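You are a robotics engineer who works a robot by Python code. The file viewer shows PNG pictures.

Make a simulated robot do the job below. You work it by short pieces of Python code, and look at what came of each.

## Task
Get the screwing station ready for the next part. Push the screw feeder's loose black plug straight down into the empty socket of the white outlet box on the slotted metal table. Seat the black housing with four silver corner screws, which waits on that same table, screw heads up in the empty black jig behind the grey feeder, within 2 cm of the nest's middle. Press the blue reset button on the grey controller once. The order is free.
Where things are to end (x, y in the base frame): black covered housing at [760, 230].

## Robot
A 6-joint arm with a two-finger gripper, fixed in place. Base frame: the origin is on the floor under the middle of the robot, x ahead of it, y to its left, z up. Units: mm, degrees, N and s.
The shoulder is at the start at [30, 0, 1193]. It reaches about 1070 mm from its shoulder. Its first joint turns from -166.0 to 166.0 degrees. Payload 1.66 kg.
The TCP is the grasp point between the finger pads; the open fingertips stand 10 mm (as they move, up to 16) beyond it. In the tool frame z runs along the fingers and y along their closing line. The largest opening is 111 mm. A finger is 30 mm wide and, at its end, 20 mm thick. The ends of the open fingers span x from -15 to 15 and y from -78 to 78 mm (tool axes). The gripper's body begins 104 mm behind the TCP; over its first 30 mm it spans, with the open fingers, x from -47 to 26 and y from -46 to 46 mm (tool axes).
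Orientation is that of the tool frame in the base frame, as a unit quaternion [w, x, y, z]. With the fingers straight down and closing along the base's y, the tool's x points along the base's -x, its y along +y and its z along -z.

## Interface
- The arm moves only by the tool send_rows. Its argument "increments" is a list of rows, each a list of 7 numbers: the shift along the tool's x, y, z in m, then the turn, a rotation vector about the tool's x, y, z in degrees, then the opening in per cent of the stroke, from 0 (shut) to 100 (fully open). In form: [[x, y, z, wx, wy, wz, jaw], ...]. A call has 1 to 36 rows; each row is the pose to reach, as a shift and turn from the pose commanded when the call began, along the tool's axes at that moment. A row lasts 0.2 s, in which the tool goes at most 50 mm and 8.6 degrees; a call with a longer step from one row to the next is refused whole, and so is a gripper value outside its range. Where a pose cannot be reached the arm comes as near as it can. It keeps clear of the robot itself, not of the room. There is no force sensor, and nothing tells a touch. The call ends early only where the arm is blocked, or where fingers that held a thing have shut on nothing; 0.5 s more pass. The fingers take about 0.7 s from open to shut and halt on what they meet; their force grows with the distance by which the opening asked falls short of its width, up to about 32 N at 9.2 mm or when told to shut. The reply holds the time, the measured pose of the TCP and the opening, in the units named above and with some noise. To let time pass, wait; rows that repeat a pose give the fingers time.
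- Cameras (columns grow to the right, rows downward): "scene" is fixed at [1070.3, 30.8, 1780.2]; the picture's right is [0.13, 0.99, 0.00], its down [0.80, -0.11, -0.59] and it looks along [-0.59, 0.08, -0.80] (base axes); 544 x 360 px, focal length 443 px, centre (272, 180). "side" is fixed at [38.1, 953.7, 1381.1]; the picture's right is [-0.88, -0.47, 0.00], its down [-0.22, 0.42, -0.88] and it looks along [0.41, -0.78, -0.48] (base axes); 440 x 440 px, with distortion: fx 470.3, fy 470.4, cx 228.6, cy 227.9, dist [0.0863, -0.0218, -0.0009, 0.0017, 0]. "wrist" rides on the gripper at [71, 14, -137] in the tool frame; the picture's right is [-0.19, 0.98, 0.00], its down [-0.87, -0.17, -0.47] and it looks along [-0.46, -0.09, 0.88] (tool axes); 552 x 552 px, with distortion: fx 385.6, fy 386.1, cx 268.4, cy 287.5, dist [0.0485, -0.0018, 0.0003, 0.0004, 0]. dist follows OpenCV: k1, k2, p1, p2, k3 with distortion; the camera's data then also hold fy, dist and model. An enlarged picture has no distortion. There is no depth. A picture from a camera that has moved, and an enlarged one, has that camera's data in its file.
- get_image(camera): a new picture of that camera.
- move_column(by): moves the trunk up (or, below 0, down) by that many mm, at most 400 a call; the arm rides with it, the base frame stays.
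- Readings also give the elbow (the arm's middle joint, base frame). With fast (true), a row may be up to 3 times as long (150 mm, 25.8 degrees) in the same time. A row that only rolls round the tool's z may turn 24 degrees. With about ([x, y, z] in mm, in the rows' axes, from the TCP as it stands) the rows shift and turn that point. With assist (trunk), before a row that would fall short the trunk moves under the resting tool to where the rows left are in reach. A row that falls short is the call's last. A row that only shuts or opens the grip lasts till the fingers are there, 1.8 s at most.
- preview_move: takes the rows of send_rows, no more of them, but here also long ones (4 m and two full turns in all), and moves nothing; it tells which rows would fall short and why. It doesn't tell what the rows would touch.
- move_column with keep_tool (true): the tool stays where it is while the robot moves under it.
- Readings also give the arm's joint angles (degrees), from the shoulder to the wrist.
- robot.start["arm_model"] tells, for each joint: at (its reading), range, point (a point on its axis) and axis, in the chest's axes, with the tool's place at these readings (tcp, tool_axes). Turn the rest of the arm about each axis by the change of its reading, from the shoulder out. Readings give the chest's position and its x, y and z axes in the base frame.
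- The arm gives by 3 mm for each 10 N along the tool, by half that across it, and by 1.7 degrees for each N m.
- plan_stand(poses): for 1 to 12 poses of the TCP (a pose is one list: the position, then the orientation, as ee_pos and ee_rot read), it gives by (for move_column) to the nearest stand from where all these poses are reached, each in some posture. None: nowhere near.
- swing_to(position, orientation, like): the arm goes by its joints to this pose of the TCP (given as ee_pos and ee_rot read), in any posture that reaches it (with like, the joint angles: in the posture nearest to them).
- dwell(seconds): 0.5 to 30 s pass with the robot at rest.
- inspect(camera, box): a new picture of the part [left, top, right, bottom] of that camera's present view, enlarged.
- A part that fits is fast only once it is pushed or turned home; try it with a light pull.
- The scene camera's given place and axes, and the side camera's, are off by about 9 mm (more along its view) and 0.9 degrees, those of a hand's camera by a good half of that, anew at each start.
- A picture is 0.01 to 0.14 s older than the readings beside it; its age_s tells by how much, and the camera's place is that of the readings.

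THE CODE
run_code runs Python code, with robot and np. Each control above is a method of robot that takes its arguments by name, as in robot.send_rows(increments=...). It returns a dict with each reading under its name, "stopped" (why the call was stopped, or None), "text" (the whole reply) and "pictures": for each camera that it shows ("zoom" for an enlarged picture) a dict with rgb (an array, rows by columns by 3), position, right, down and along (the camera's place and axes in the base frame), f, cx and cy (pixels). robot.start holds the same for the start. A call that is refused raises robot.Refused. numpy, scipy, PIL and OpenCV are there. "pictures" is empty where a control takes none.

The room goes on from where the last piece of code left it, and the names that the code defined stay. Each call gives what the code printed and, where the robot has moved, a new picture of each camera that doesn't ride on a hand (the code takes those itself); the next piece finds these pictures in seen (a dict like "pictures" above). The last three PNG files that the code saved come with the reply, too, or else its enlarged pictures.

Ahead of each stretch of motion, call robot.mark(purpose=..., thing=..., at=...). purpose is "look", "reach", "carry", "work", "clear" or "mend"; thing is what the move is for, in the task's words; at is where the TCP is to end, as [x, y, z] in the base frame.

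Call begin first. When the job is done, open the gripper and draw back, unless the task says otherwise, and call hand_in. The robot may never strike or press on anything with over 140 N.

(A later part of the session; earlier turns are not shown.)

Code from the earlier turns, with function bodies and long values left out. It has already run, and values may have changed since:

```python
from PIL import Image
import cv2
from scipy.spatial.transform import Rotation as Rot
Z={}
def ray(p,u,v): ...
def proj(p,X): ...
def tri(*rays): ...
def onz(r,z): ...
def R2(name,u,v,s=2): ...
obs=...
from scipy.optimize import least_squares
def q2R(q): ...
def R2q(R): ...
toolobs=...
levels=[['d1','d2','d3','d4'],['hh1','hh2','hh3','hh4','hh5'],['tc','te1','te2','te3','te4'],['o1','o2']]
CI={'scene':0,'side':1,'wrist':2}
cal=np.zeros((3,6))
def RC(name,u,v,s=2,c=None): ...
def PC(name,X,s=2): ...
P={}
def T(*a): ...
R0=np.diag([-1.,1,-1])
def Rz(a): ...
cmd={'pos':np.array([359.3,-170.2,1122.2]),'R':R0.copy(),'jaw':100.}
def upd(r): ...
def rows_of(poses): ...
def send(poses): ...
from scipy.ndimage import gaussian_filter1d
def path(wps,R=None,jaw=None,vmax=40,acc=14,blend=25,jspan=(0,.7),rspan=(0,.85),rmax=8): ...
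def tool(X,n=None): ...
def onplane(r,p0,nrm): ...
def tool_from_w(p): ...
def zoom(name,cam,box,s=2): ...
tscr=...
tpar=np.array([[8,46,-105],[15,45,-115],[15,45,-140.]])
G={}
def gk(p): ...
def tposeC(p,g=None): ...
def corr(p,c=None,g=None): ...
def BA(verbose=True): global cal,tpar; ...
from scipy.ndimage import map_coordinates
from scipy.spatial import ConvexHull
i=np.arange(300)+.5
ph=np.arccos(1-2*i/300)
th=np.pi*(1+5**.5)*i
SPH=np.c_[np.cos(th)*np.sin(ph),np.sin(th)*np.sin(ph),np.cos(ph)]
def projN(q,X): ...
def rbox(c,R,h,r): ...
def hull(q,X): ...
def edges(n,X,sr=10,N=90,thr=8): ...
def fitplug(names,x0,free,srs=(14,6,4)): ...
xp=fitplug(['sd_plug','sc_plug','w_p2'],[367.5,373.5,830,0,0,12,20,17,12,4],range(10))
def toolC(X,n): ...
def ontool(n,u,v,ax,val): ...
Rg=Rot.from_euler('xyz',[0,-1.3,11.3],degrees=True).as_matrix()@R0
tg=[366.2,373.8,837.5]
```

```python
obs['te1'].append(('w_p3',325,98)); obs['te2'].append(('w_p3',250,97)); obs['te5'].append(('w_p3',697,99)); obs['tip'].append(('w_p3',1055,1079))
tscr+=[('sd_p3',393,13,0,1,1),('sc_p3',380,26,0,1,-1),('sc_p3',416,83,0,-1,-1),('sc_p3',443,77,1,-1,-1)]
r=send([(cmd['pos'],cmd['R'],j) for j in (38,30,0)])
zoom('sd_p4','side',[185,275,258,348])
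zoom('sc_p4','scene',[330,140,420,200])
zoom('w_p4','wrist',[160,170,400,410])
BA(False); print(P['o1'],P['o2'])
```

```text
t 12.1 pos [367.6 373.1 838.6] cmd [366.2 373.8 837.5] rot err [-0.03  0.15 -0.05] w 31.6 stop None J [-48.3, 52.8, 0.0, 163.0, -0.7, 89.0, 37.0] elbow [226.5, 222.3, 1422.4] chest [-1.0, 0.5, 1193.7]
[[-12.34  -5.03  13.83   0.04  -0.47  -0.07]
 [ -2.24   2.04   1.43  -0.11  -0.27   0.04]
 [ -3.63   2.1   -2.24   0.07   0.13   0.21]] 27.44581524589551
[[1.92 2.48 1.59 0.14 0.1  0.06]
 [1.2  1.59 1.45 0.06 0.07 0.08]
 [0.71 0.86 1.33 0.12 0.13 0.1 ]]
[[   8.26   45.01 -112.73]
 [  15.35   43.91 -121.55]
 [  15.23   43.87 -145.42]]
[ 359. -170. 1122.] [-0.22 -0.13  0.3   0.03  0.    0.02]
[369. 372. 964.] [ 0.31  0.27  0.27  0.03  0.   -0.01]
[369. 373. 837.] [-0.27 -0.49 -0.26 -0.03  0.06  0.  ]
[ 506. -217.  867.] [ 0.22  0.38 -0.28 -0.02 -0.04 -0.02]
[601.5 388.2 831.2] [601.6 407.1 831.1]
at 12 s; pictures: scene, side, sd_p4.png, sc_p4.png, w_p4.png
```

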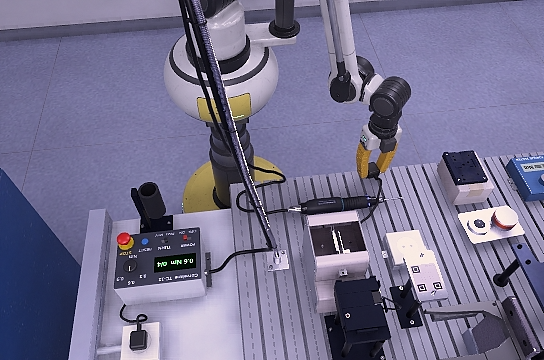

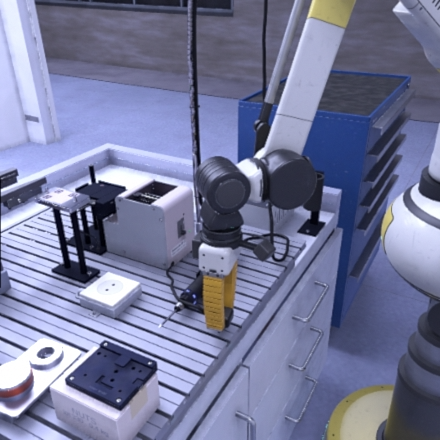

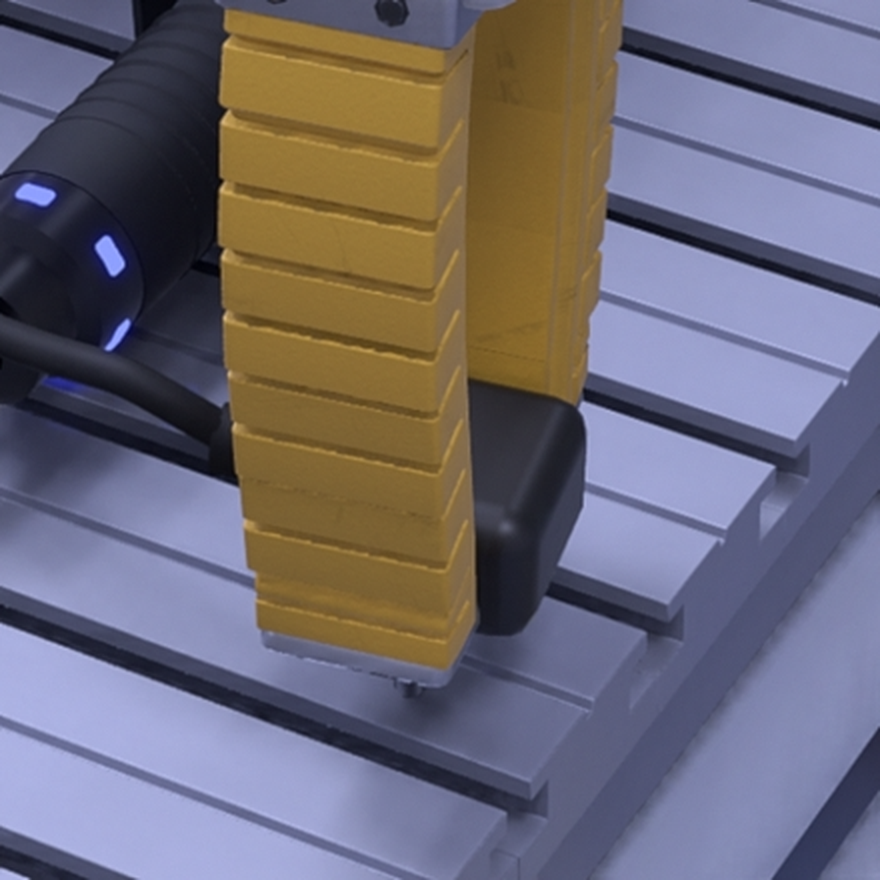

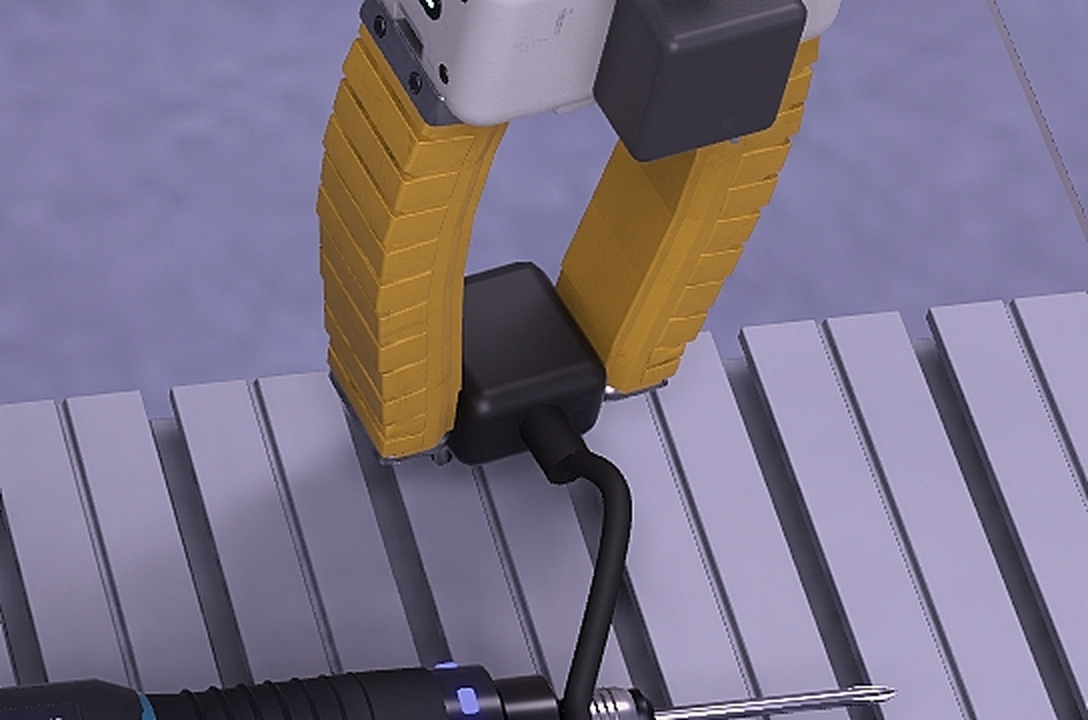

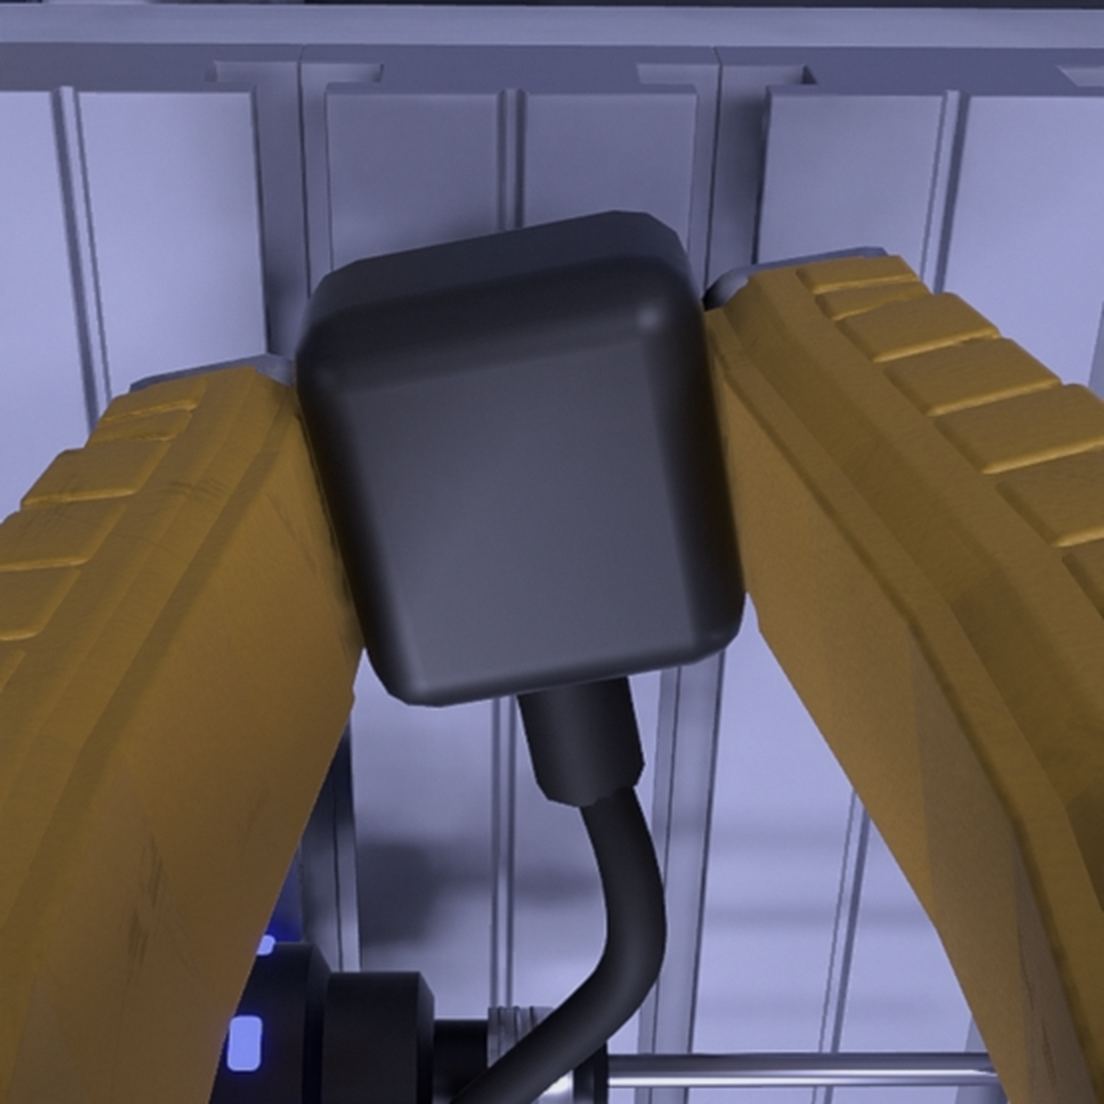

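```python
tg=[601,398,878]
robot.mark(purpose='carry',thing="screw feeder's black plug",at=tg)
ps=path([[368,374,868],[420,385,902],[560,402,905],[601,398,900],tg],R=R0,vmax=35,acc=10,blend=10)
print(np.array([p[0] for p in ps]))
r=send(ps)
zoom('sd_i1','side',[72,240,146,314])
zoom('sc_i1','scene',[365,205,455,265])
zoom('w_i1','wrist',[160,150,400,390])
```

```text
[[366.8 373.9 846.6]
 [370.  374.5 864.4]
 [389.8 378.6 882.2]
 [416.6 384.1 898.5]
 [447.7 388.4 902.6]
 [479.3 392.2 903.3]
 [511.  396.  903.9]
 [542.6 399.9 904.6]
 [574.3 400.5 903.2]
 [596.7 398.4 897.1]
 [600.9 398.  883.5]
 [601.  398.  878. ]]
t 14.9 pos [601.3 397.6 879.8] cmd [601. 398. 878.] rot err [ 0.   -0.11  0.  ] w 30.9 stop None J [-34.8, 63.9, 0.0, 131.4, -0.1, 89.9, 34.8] elbow [302.7, 194.2, 1355.3] chest [-0.6, 0.7, 1193.7]
at 15 s; pictures: scene, side, sd_i1.png, sc_i1.png, w_i1.png
```

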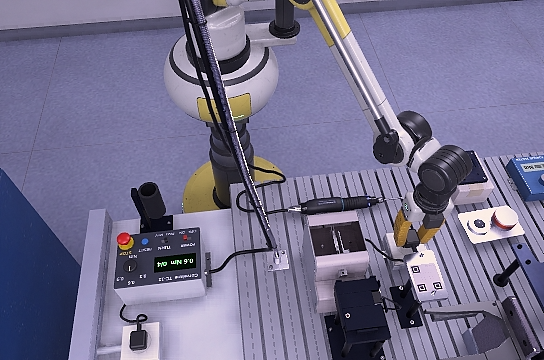

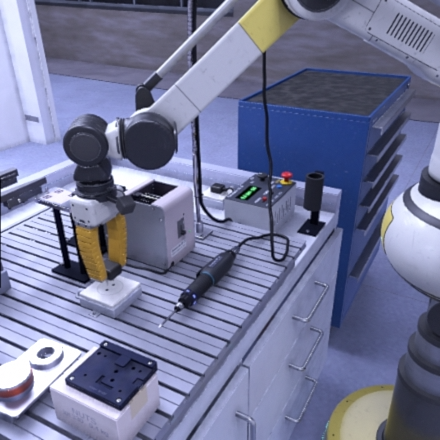

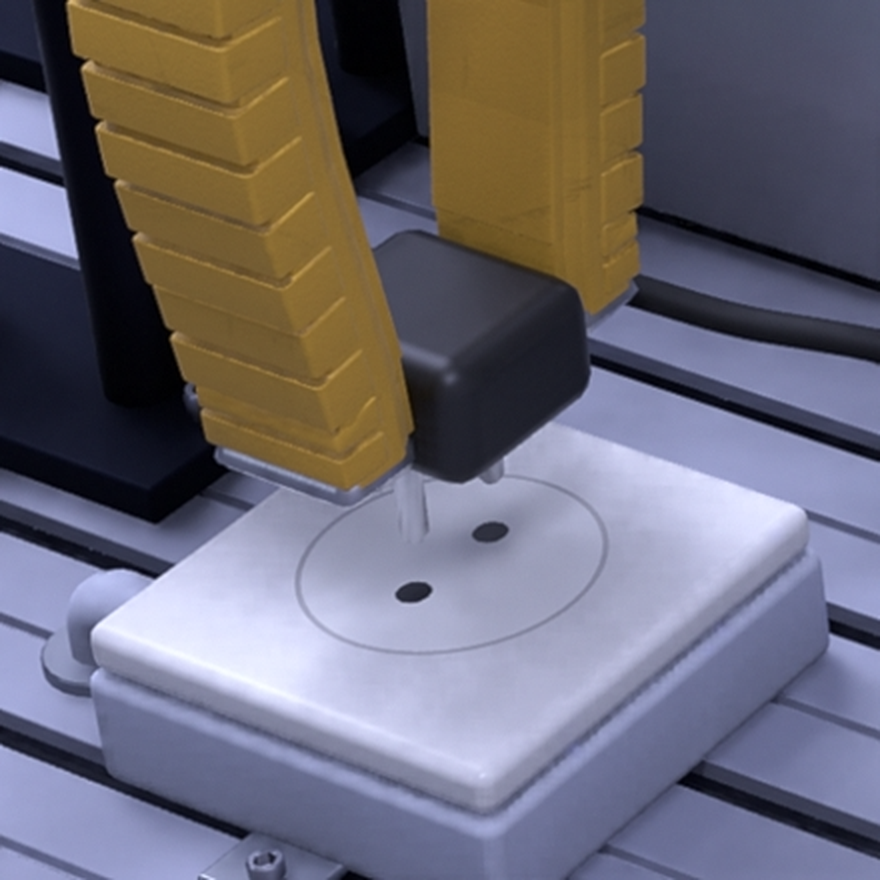

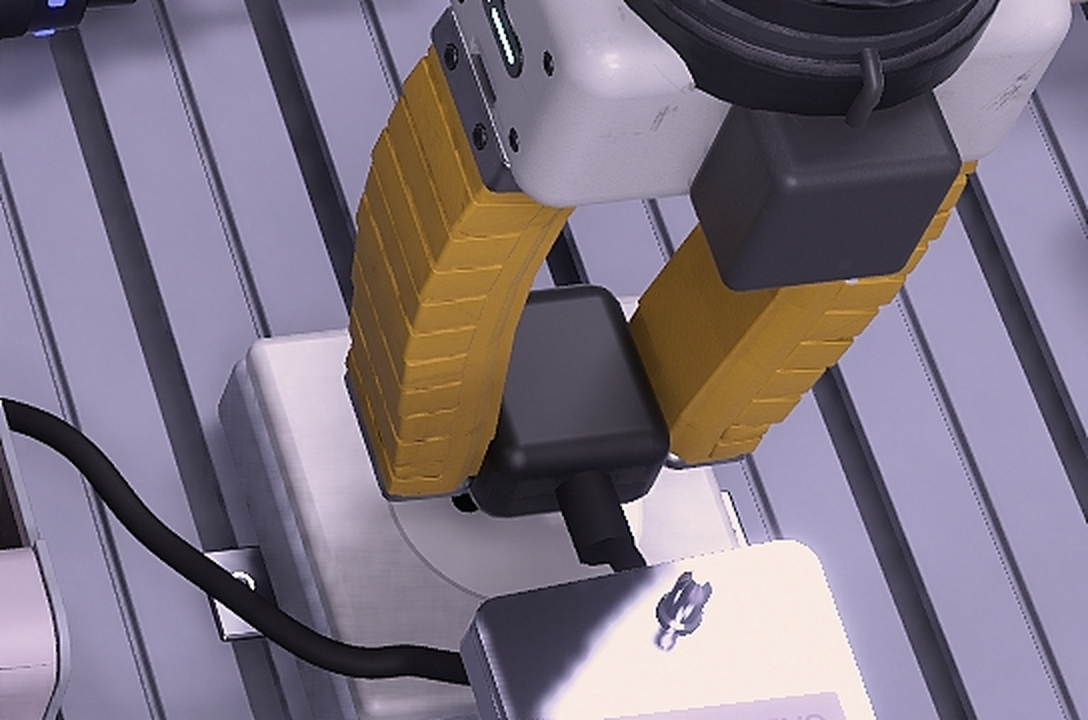

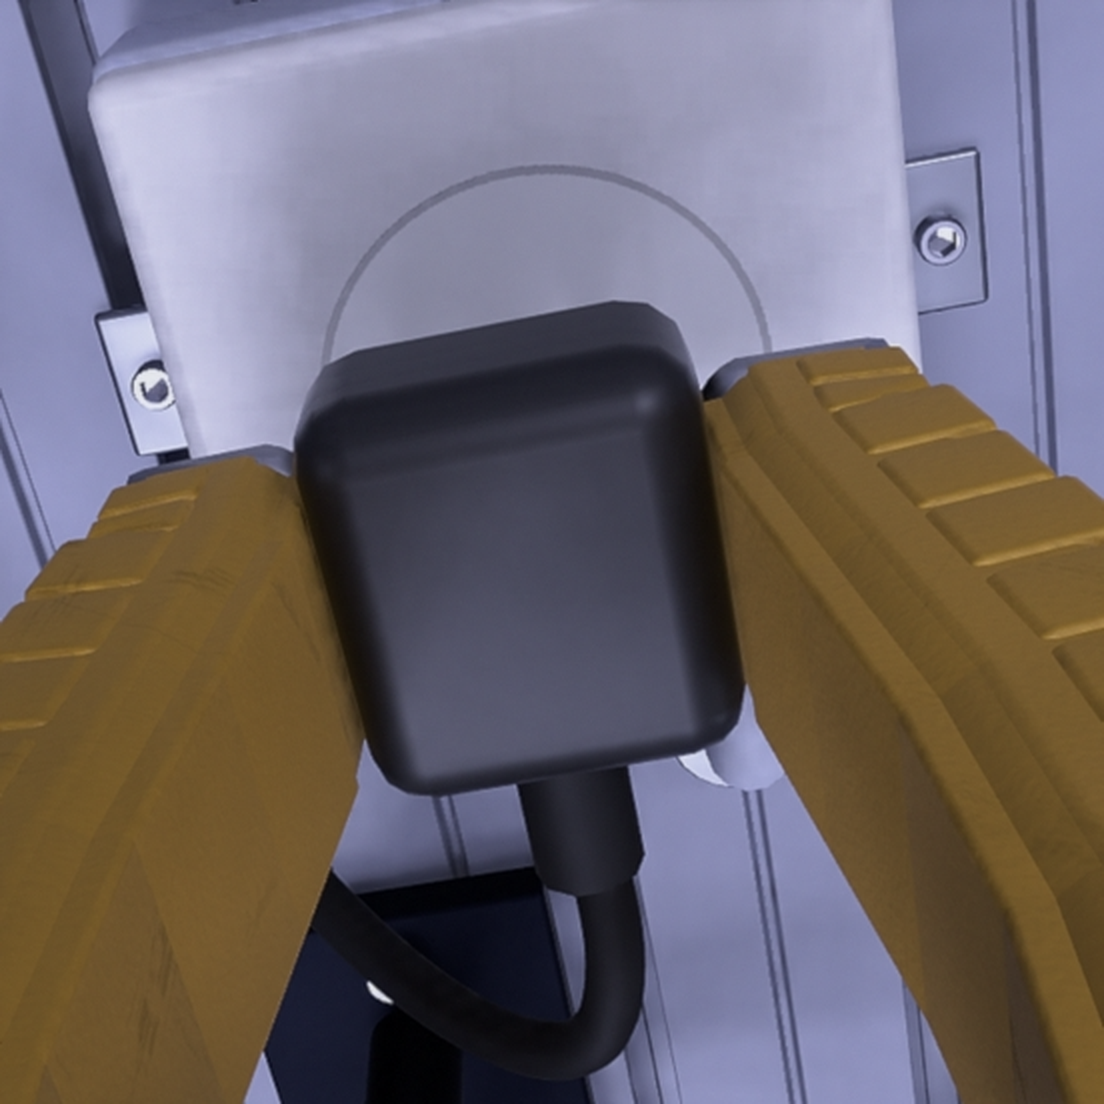

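```python
obs['ob1'].append(('w_i1',153,387)); obs['ob2'].append(('w_i1',942,242))
obs['o1'].append(('sd_i1',489,531.5)); obs['o2'].append(('sd_i1',413,592))
tscr+=[('sc_i1',451,56,0,1,-1),('sc_i1',480,136,0,-1,-1),('sc_i1',514,139,1,-1,-1),('sc_i1',548,63,2,-1,-1)]
BA(False); print(P['o1'],P['o2'],P['ob1'],P['ob2'])
def edges(n,X,sr=10,N=120,thr=5):
    q=corr(Z[n]); V,_=hull(q,X); V=np.r_[V,V[:1]]
    s=np.r_[0,np.cumsum(np.linalg.norm(np.diff(V,axis=0),axis=1))]
    rgb=Z[n]['rgb'].astype(float); g=cv2.GaussianBlur(rgb.max(2),(0,0),.8); out=[]
    yel=(rgb[...,0]-rgb[...,2]>15).astype(float)
    for t in np.linspace(0,s[-1],N,endpoint=False):
        k=np.searchsorted(s,t,'right')-1; d=(V[k+1]-V[k])/(s[k+1]-s[k]); p=V[k]+d*(t-s[k]); nr=np.array([d[1],-d[0]])
        ts=np.arange(-sr,sr+.01,.25); co=[(p[1]+ts*nr[1]),(p[0]+ts*nr[0])]
        if map_coordinates(yel,co,order=0,mode='nearest').max()>0: continue
        pr=map_coordinates(g,co,order=1,mode='nearest'); gr=gaussian_filter1d(np.gradient(pr)*4,2)
        j=np.argmax(gr)
        if gr[j]>thr: out.append(p+ts[j]*nr)
    return np.array(out)
print(tposeC(Z['w_i1'])[0])
xq=fitplug(['sd_i1','sc_i1','w_i1'],[600.5,397.5,870,0,0,0,*xp[6:]],range(6),srs=(10,6,3,3))
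Rq=Rot.from_euler('xyz',xq[3:6],degrees=True).as_matrix()
for sy in(-9.5,9.5):
    t=xq[:3]+Rq@[0,sy,-31]; print(t,PC('sd_i1',t))
print(onz(RC('sd_i1',416,540),839.5),onz(RC('sd_i1',492,479),839.5))
```

```text
[[-11.61  -5.35  13.79   0.03  -0.5   -0.1 ]
 [ -1.86   1.97   1.14  -0.12  -0.29   0.01]
 [ -3.79   2.27  -2.27   0.1    0.18   0.16]] 30.742178042742868
[[1.88 2.2  1.5  0.12 0.09 0.06]
 [1.12 1.58 1.38 0.06 0.07 0.08]
 [0.68 0.85 1.33 0.12 0.12 0.1 ]]
[[   8.26   45.07 -112.73]
 [  15.29   43.84 -121.62]
 [  15.19   43.82 -145.51]]
[ 359. -170. 1122.] [-0.13 -0.12  0.32  0.03  0.    0.01]
[369. 372. 964.] [ 0.09  0.43  0.25  0.03  0.01 -0.02]
[369. 373. 837.] [-0.55 -0.31 -0.27 -0.04  0.08  0.  ]
[ 506. -217.  867.] [ 0.25  0.53 -0.34 -0.02 -0.03 -0.02]
[602. 395. 878.] [ 0.32 -0.43  0.06 -0.01 -0.03  0.03]
[601.2 388.6 831.1] [601.3 407.5 831. ] [601.1 348.1 804.5] [601.3 448.  804.7]
[602.7 395.  877.7]
[601.57 395.01 870.22   0.53  -2.14   0.34  19.94  17.92  11.85   6.24] 0.08343535761892105
[602.8 385.8 839.2] [487.4 480.8]
[602.7 404.8 839.3] [411.2 539.7]
[601.7 404.7 839.5] [602.1 385.4 839.5]
at 15 s; pictures: fit.png
```

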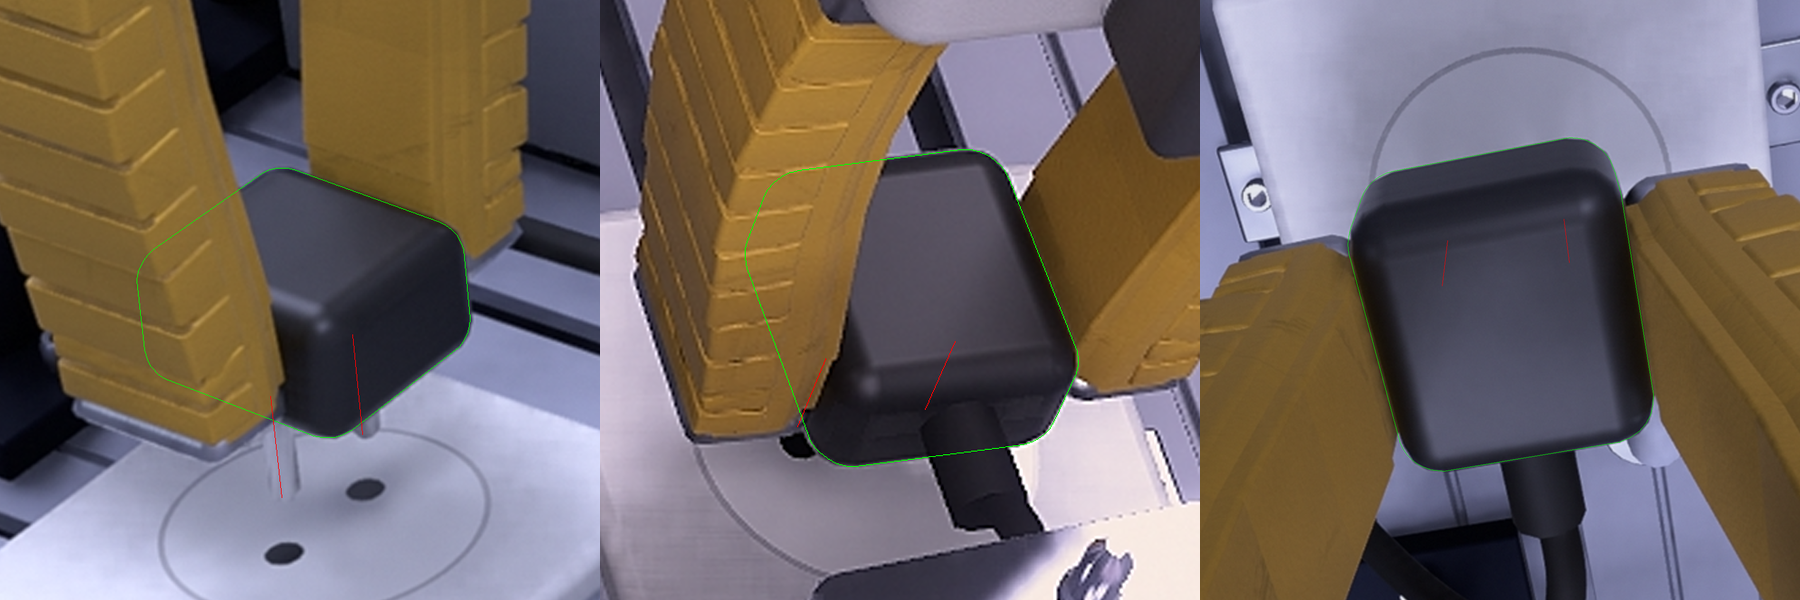

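```python
dR=Rot.from_euler('xyz',[-0.2,0.8,-0.2],degrees=True).as_matrix()
tipv=np.array([-0.6,0.1,-38.4])
tg=cmd['pos']+np.array([-0.8,2.9,-6.2])+tipv-dR@tipv
robot.mark(purpose='carry',thing="screw feeder's black plug",at=list(map(float,tg)))
r=send(path([tg],R=dR@cmd['R'],vmax=5,acc=5))
zoom('sd_i2','side',[72,240,146,314])
zoom('sc_i2','scene',[365,205,455,265])
zoom('w_i2','wrist',[160,150,400,390])
print(Z['w_i2']['tp'])
xq=fitplug(['sd_i2','sc_i2','w_i2'],[601.3,398,864,0,-1,0,*xp[6:]],range(6),srs=(10,6,3,3))
Rq=Rot.from_euler('xyz',xq[3:6],degrees=True).as_matrix()
for sy in(-9.5,9.5):
    t=xq[:3]+Rq@[0,sy,-31]; print(t,PC('sd_i2',t))
Image.fromarray(Z['sd_i2']['rgb']).crop((150,190,300,340)).resize((900,900),Image.LANCZOS).save('crop.png')
```

```text
t 15.7 pos [601.6 399.3 873.2] cmd [600.74 401.03 871.79] rot err [-0.15  0.   -0.03] w 30.9 stop None J [-35.0, 65.3, 0.0, 131.0, 0.2, 90.8, 35.1] elbow [308.6, 196.3, 1349.1] chest [-0.7, 0.6, 1193.7]
[602.  399.3 870.7]
[600.82 399.36 863.69   0.19   3.67   0.24  19.94  17.92  11.85   6.24] 0.08868510311631468
[598.9 390.  832.7] [494.1 532. ]
[598.8 409.  832.8] [417.7 592.3]
at 16 s; pictures: scene, side, w_i2.png, fit.png, crop.png
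```

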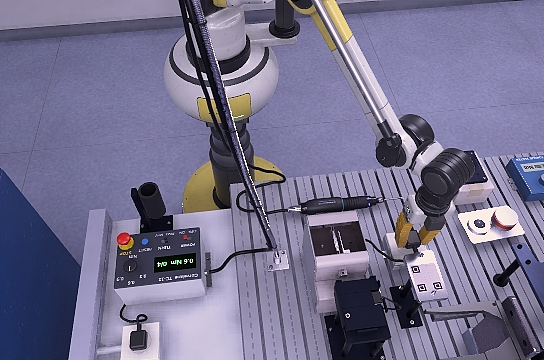

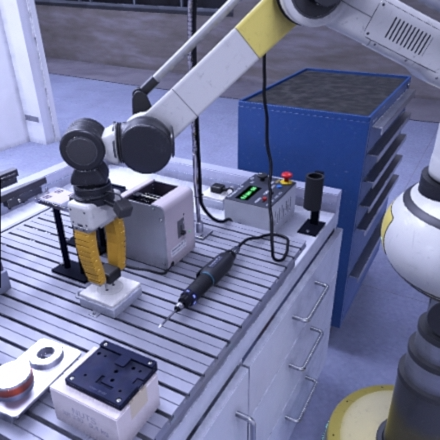

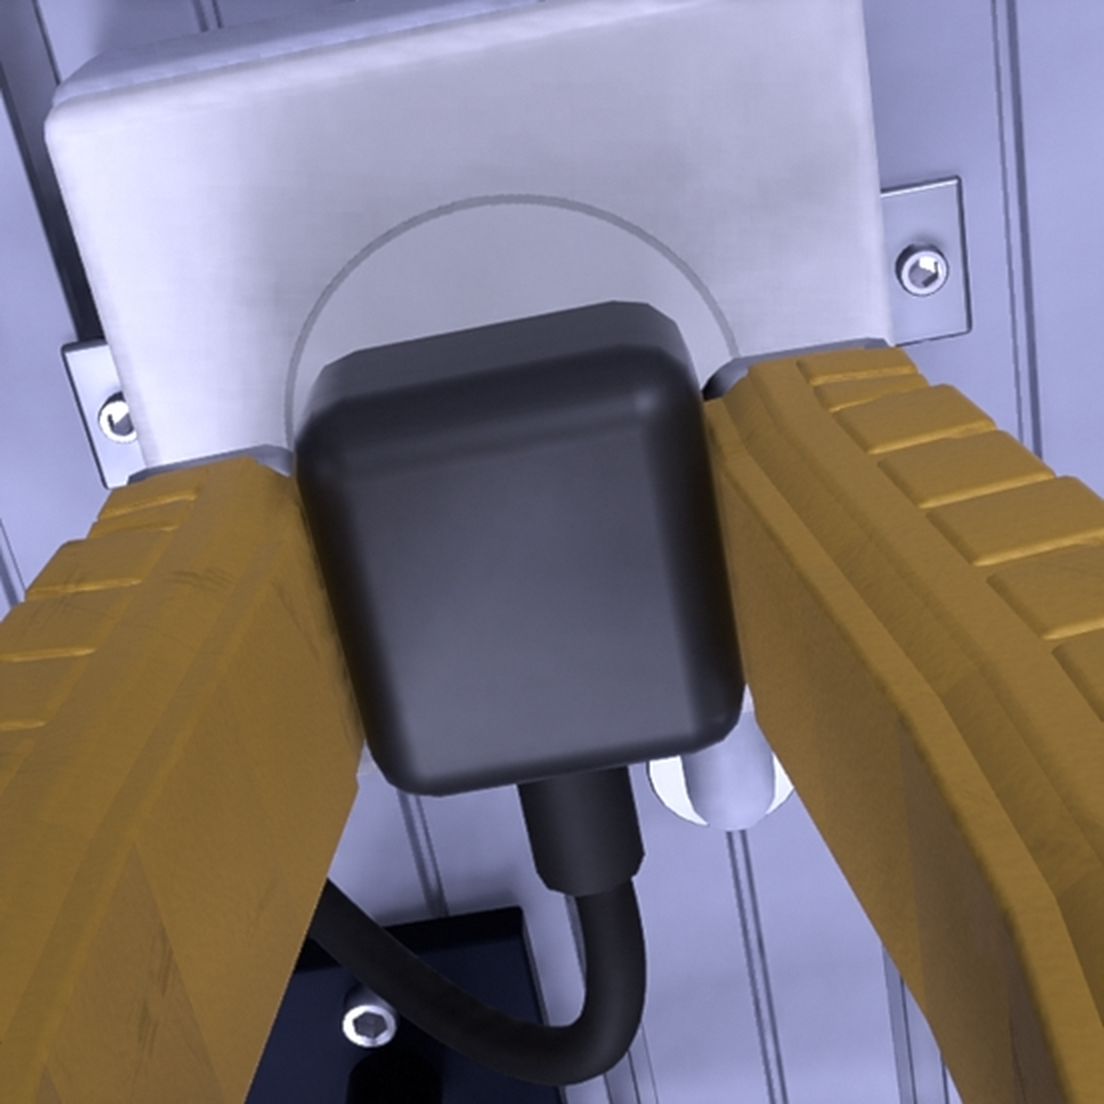

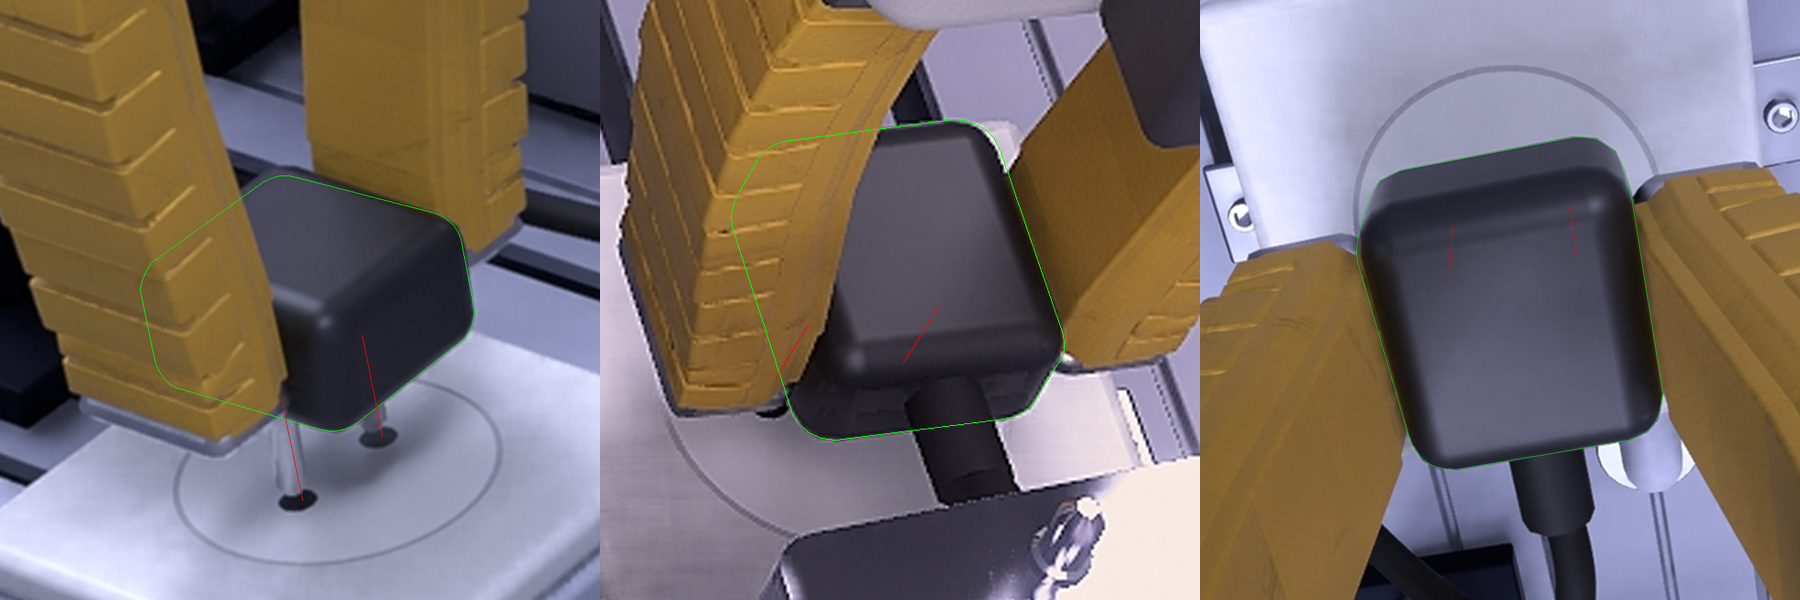

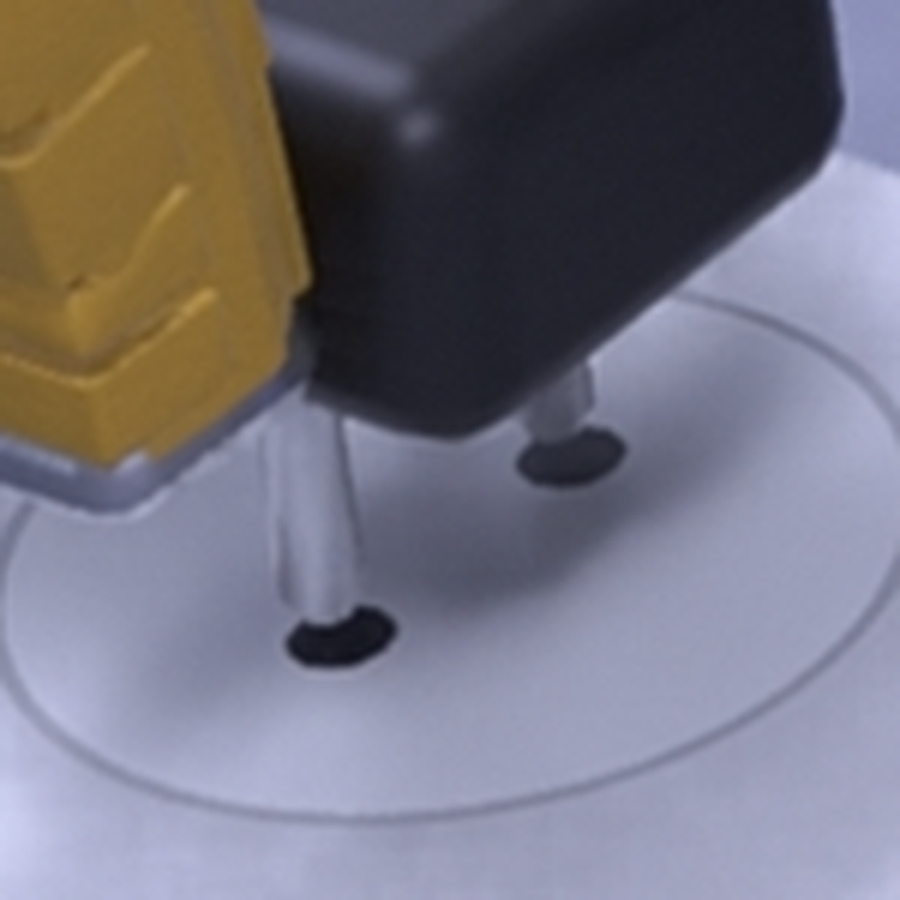

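```python
SC=(P['o1']+P['o2'])/2
def ring(n,angs=np.arange(115,246,4)):
    q=corr(Z[n]); g=cv2.GaussianBlur(Z[n]['rgb'].astype(float).mean(2),(0,0),.7); pts=[]
    for a in np.radians(angs):
        rs=np.arange(22,28,.05); X=SC+np.c_[rs*np.cos(a),rs*np.sin(a),0*rs]; U=projN(q,X)
        pr=map_coordinates(g,[U[:,1],U[:,0]],order=1)
        if pr.min()>70: pts.append(X[np.argmin(pr)])
    pts=np.array(pts); s=least_squares(lambda c:np.linalg.norm(pts[:,:2]-c[:2],axis=1)-c[2],[*SC[:2],25],loss='cauchy',f_scale=.1)
    print(n,len(pts),s.x)
    return np.r_[s.x[:2],SC[2]]
with np.printoptions(precision=2):
    c1=ring('w_i1'); c2=ring('w_i2')
    tip_t=toolC(np.array([602.05,395.15,839.3])+(c1-SC),'w_i1'); print(tip_t)
    a,b,_=tposeC(Z['w_i2']); print('tip - socket',a+b@tip_t-c2)
    for z in (832.3,833):
        print(onz(RC('sd_i2',300+322/3,380+615/3),z)-P['o2'],onz(RC('sd_i2',300+560/3,380+432/3),z)-P['o1'])
```

```text
w_i1 33 [601.26 398.25  24.79]
w_i2 33 [600.58 398.74  24.78]
[ 0.73  0.41 38.43]
tip - socket [0.13 0.85 1.15]
[0.83 0.2  1.25] [ 0.63 -0.24  1.16]
[0.11 0.9  1.95] [-0.09  0.48  1.86]
at 16 s; pictures: none, as the robot has not moved
```

```python
p0=cmd['pos']+np.array([-0.2,-0.7,0])
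robot.mark(purpose='work',thing="screw feeder's black plug",at=list(map(float,p0+[0,0,-21])))
r=send([(p0+[0,0,-d],cmd['R'],0) for d in (1,3,6,10,14,18,22,25)])
zoom('sd_i3','side',[72,240,146,314])
zoom('sc_i3','scene',[365,205,455,265])
zoom('w_i3','wrist',[160,150,400,390])
print(Z['w_i3']['tp'])
```

```text
t 17.6 pos [601.3 399.4 854.3] cmd [600.54 400.33 846.79] rot err [ 0.08 -0.46 -0.26] w 35.4 stop None J [-35.0, 67.3, 0.0, 132.7, 0.1, 90.4, 35.3] elbow [313.5, 200.2, 1338.9] chest [-0.4, -0.7, 1194.0]
[600.7 399.1 852.7]
at 18 s; pictures: scene, side, sd_i3.png, sc_i3.png, w_i3.png
```

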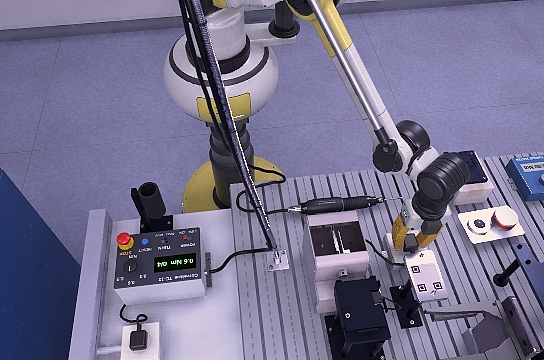

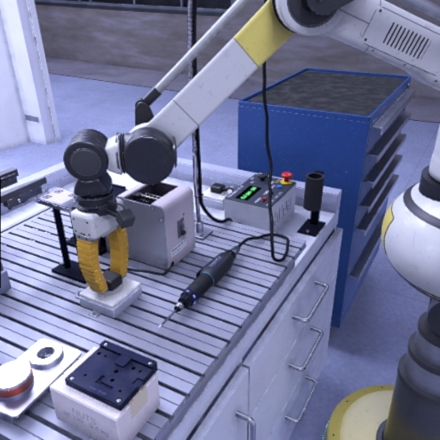

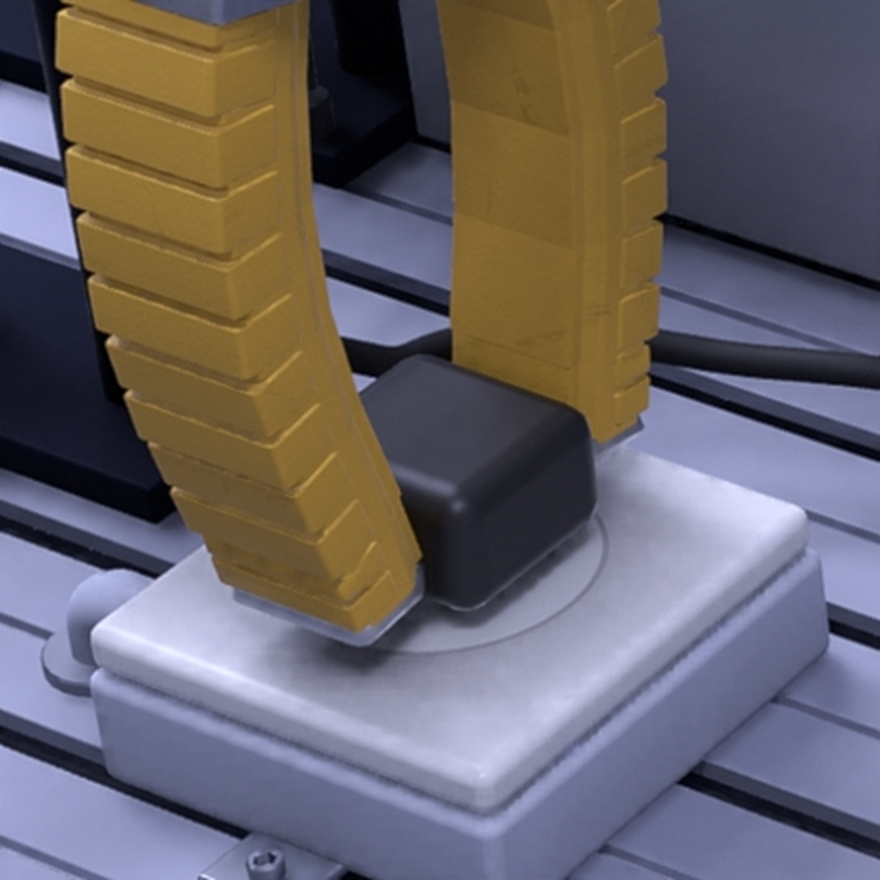

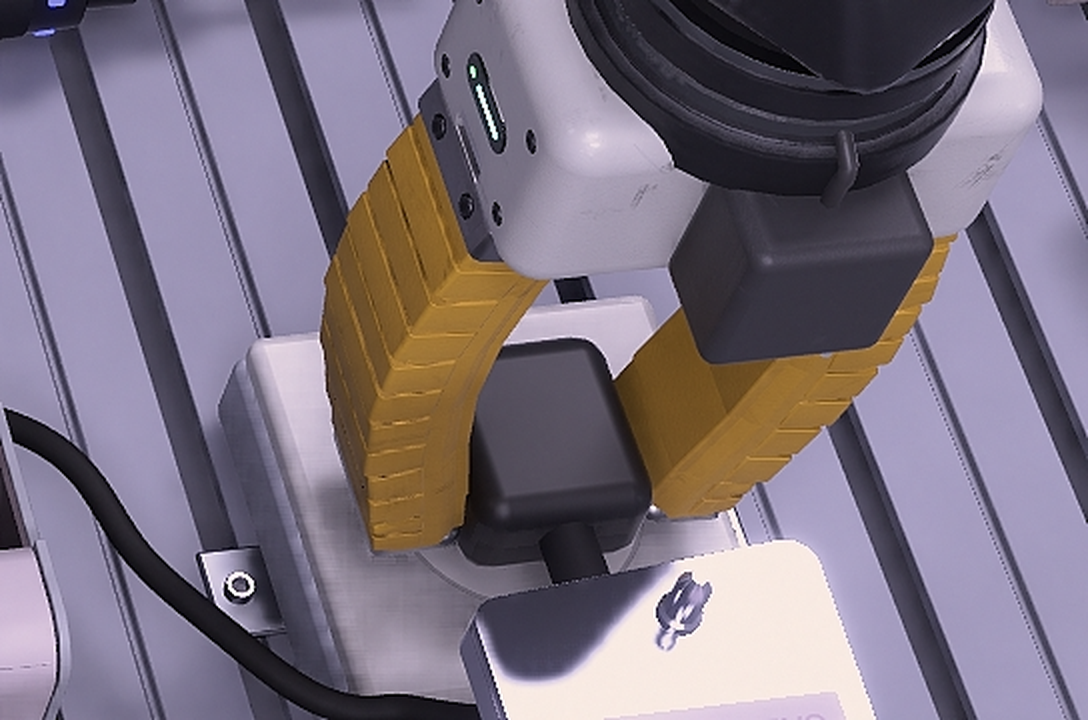

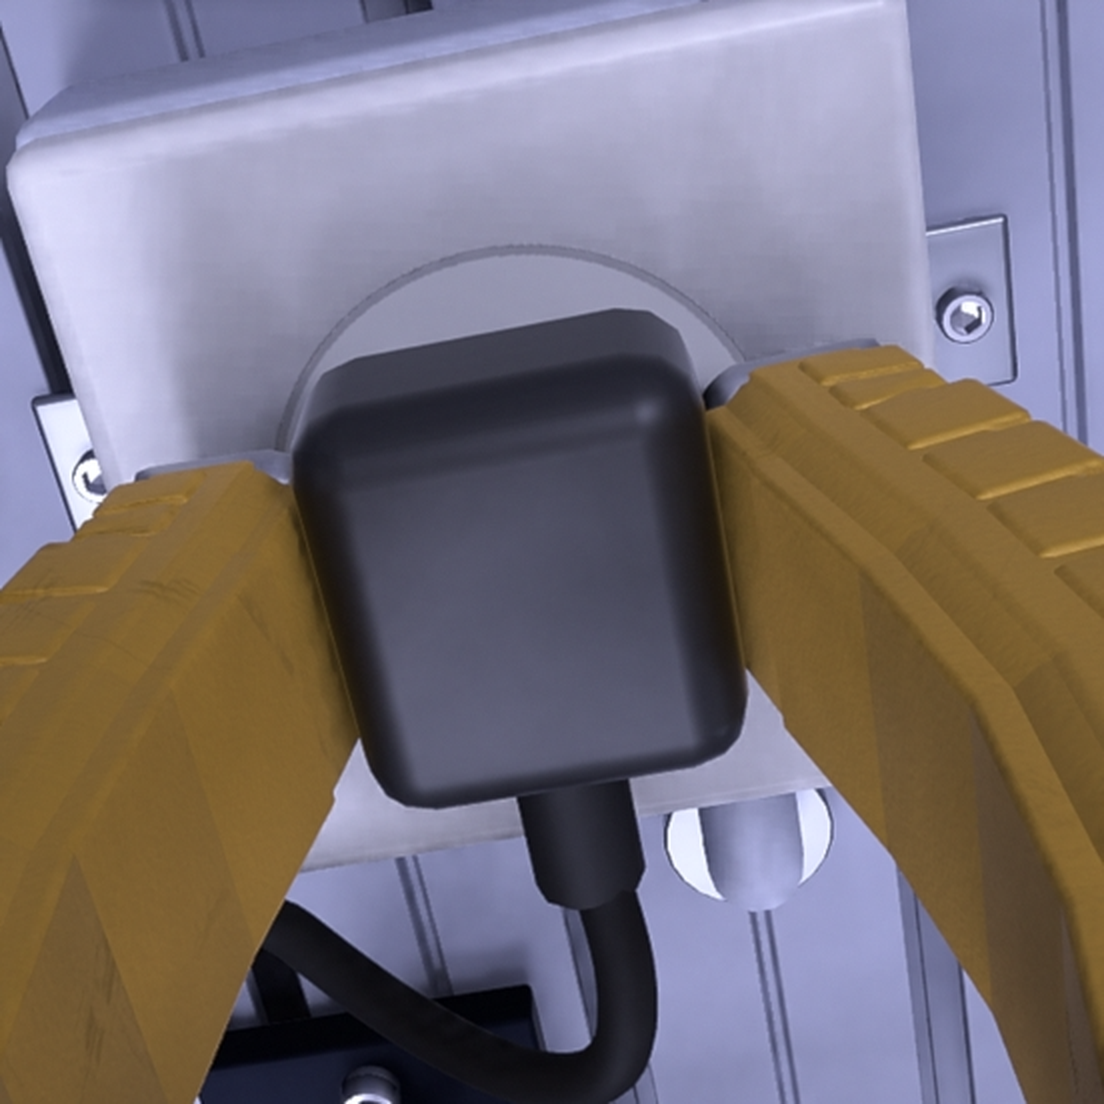

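```python
xq=fitplug(['sd_i3','sc_i3'],[601.3,398,846,0,0,0,*xp[6:]],range(3),srs=(10,6,3,3))
xq=fitplug(['sd_i3','sc_i3'],xq,range(6),srs=(4,3))
print('gap',xq[2]-12-SC[2])
```

```text
[600.83 397.74 847.98   0.     0.     0.    19.94  17.92  11.85   6.24] 0.10259532483141881
[600.89 397.74 848.1    0.59  -1.03  -0.05  19.94  17.92  11.85   6.24] 0.08241017802309845
gap 5.007968396423166
at 18 s; pictures: fit.png
```

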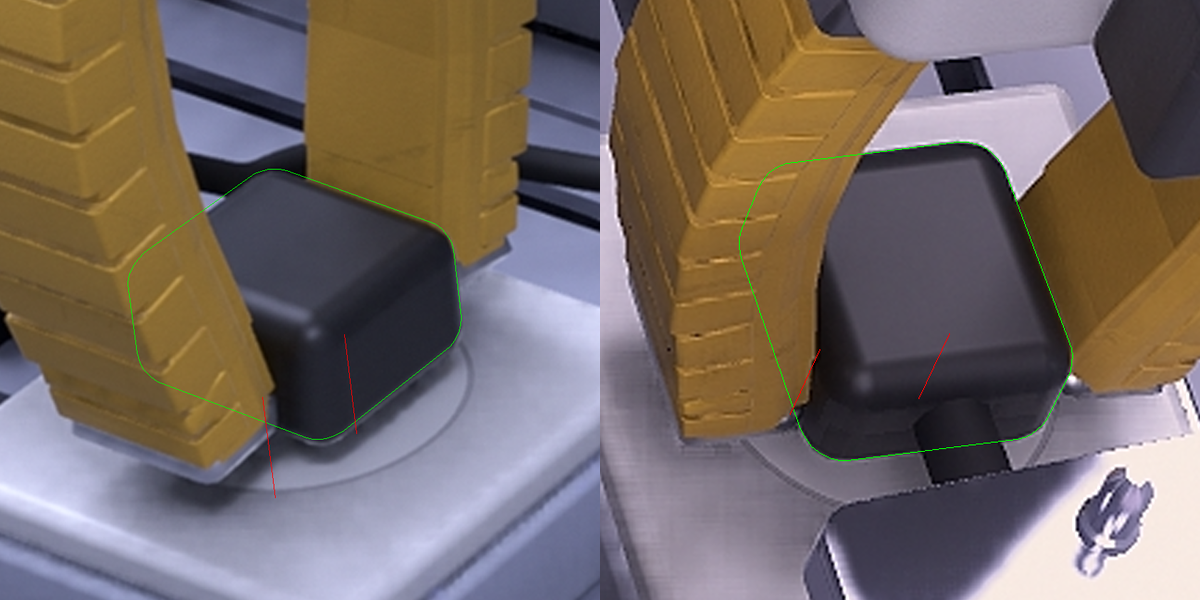

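```python
p0=cmd['pos'].copy()
robot.mark(purpose='work',thing="screw feeder's black plug",at=[601,399,847])
r=send([(p0+[0.3,0,-d],cmd['R'],0) for d in (3,6,9)])
def look(k,z):
    zoom('sd_i'+k,'side',[72,240,146,314])
    zoom('sc_i'+k,'scene',[365,205,455,265])
    zoom('w_i'+k,'wrist',[160,150,400,390])
    print(Z['w_i'+k]['tp'])
    xq=fitplug(['sd_i'+k,'sc_i'+k],[601,398,z,0,0,0,*xp[6:]],range(3),srs=(10,6,3,3))
    xq=fitplug(['sd_i'+k,'sc_i'+k],xq,range(6),srs=(4,3))
    print('gap',xq[2]-12-SC[2])
    Image.open('sd_i'+k+'.png').save('sd_now.png')
look('4',844)
```

```text
t 18.9 pos [601.1 398.8 848.1] cmd [600.84 400.33 837.79] rot err [ 0.08 -0.11  0.08] w 40.4 stop None J [-34.9, 68.4, 0.0, 133.0, 0.3, 90.7, 35.1] elbow [315.7, 198.5, 1330.5] chest [-0.7, -1.0, 1193.9]
[602.4 400.5 847. ]
[600.99 398.03 842.93   0.     0.     0.    19.94  17.92  11.85   6.24] 0.10525691179928742
[600.96 398.05 842.89   0.77  -0.72  -0.3   19.94  17.92  11.85   6.24] 0.10724750447043666
gap -0.20746787007590228
at 19 s; pictures: scene, side, w_i4.png, fit.png, sd_now.png
```

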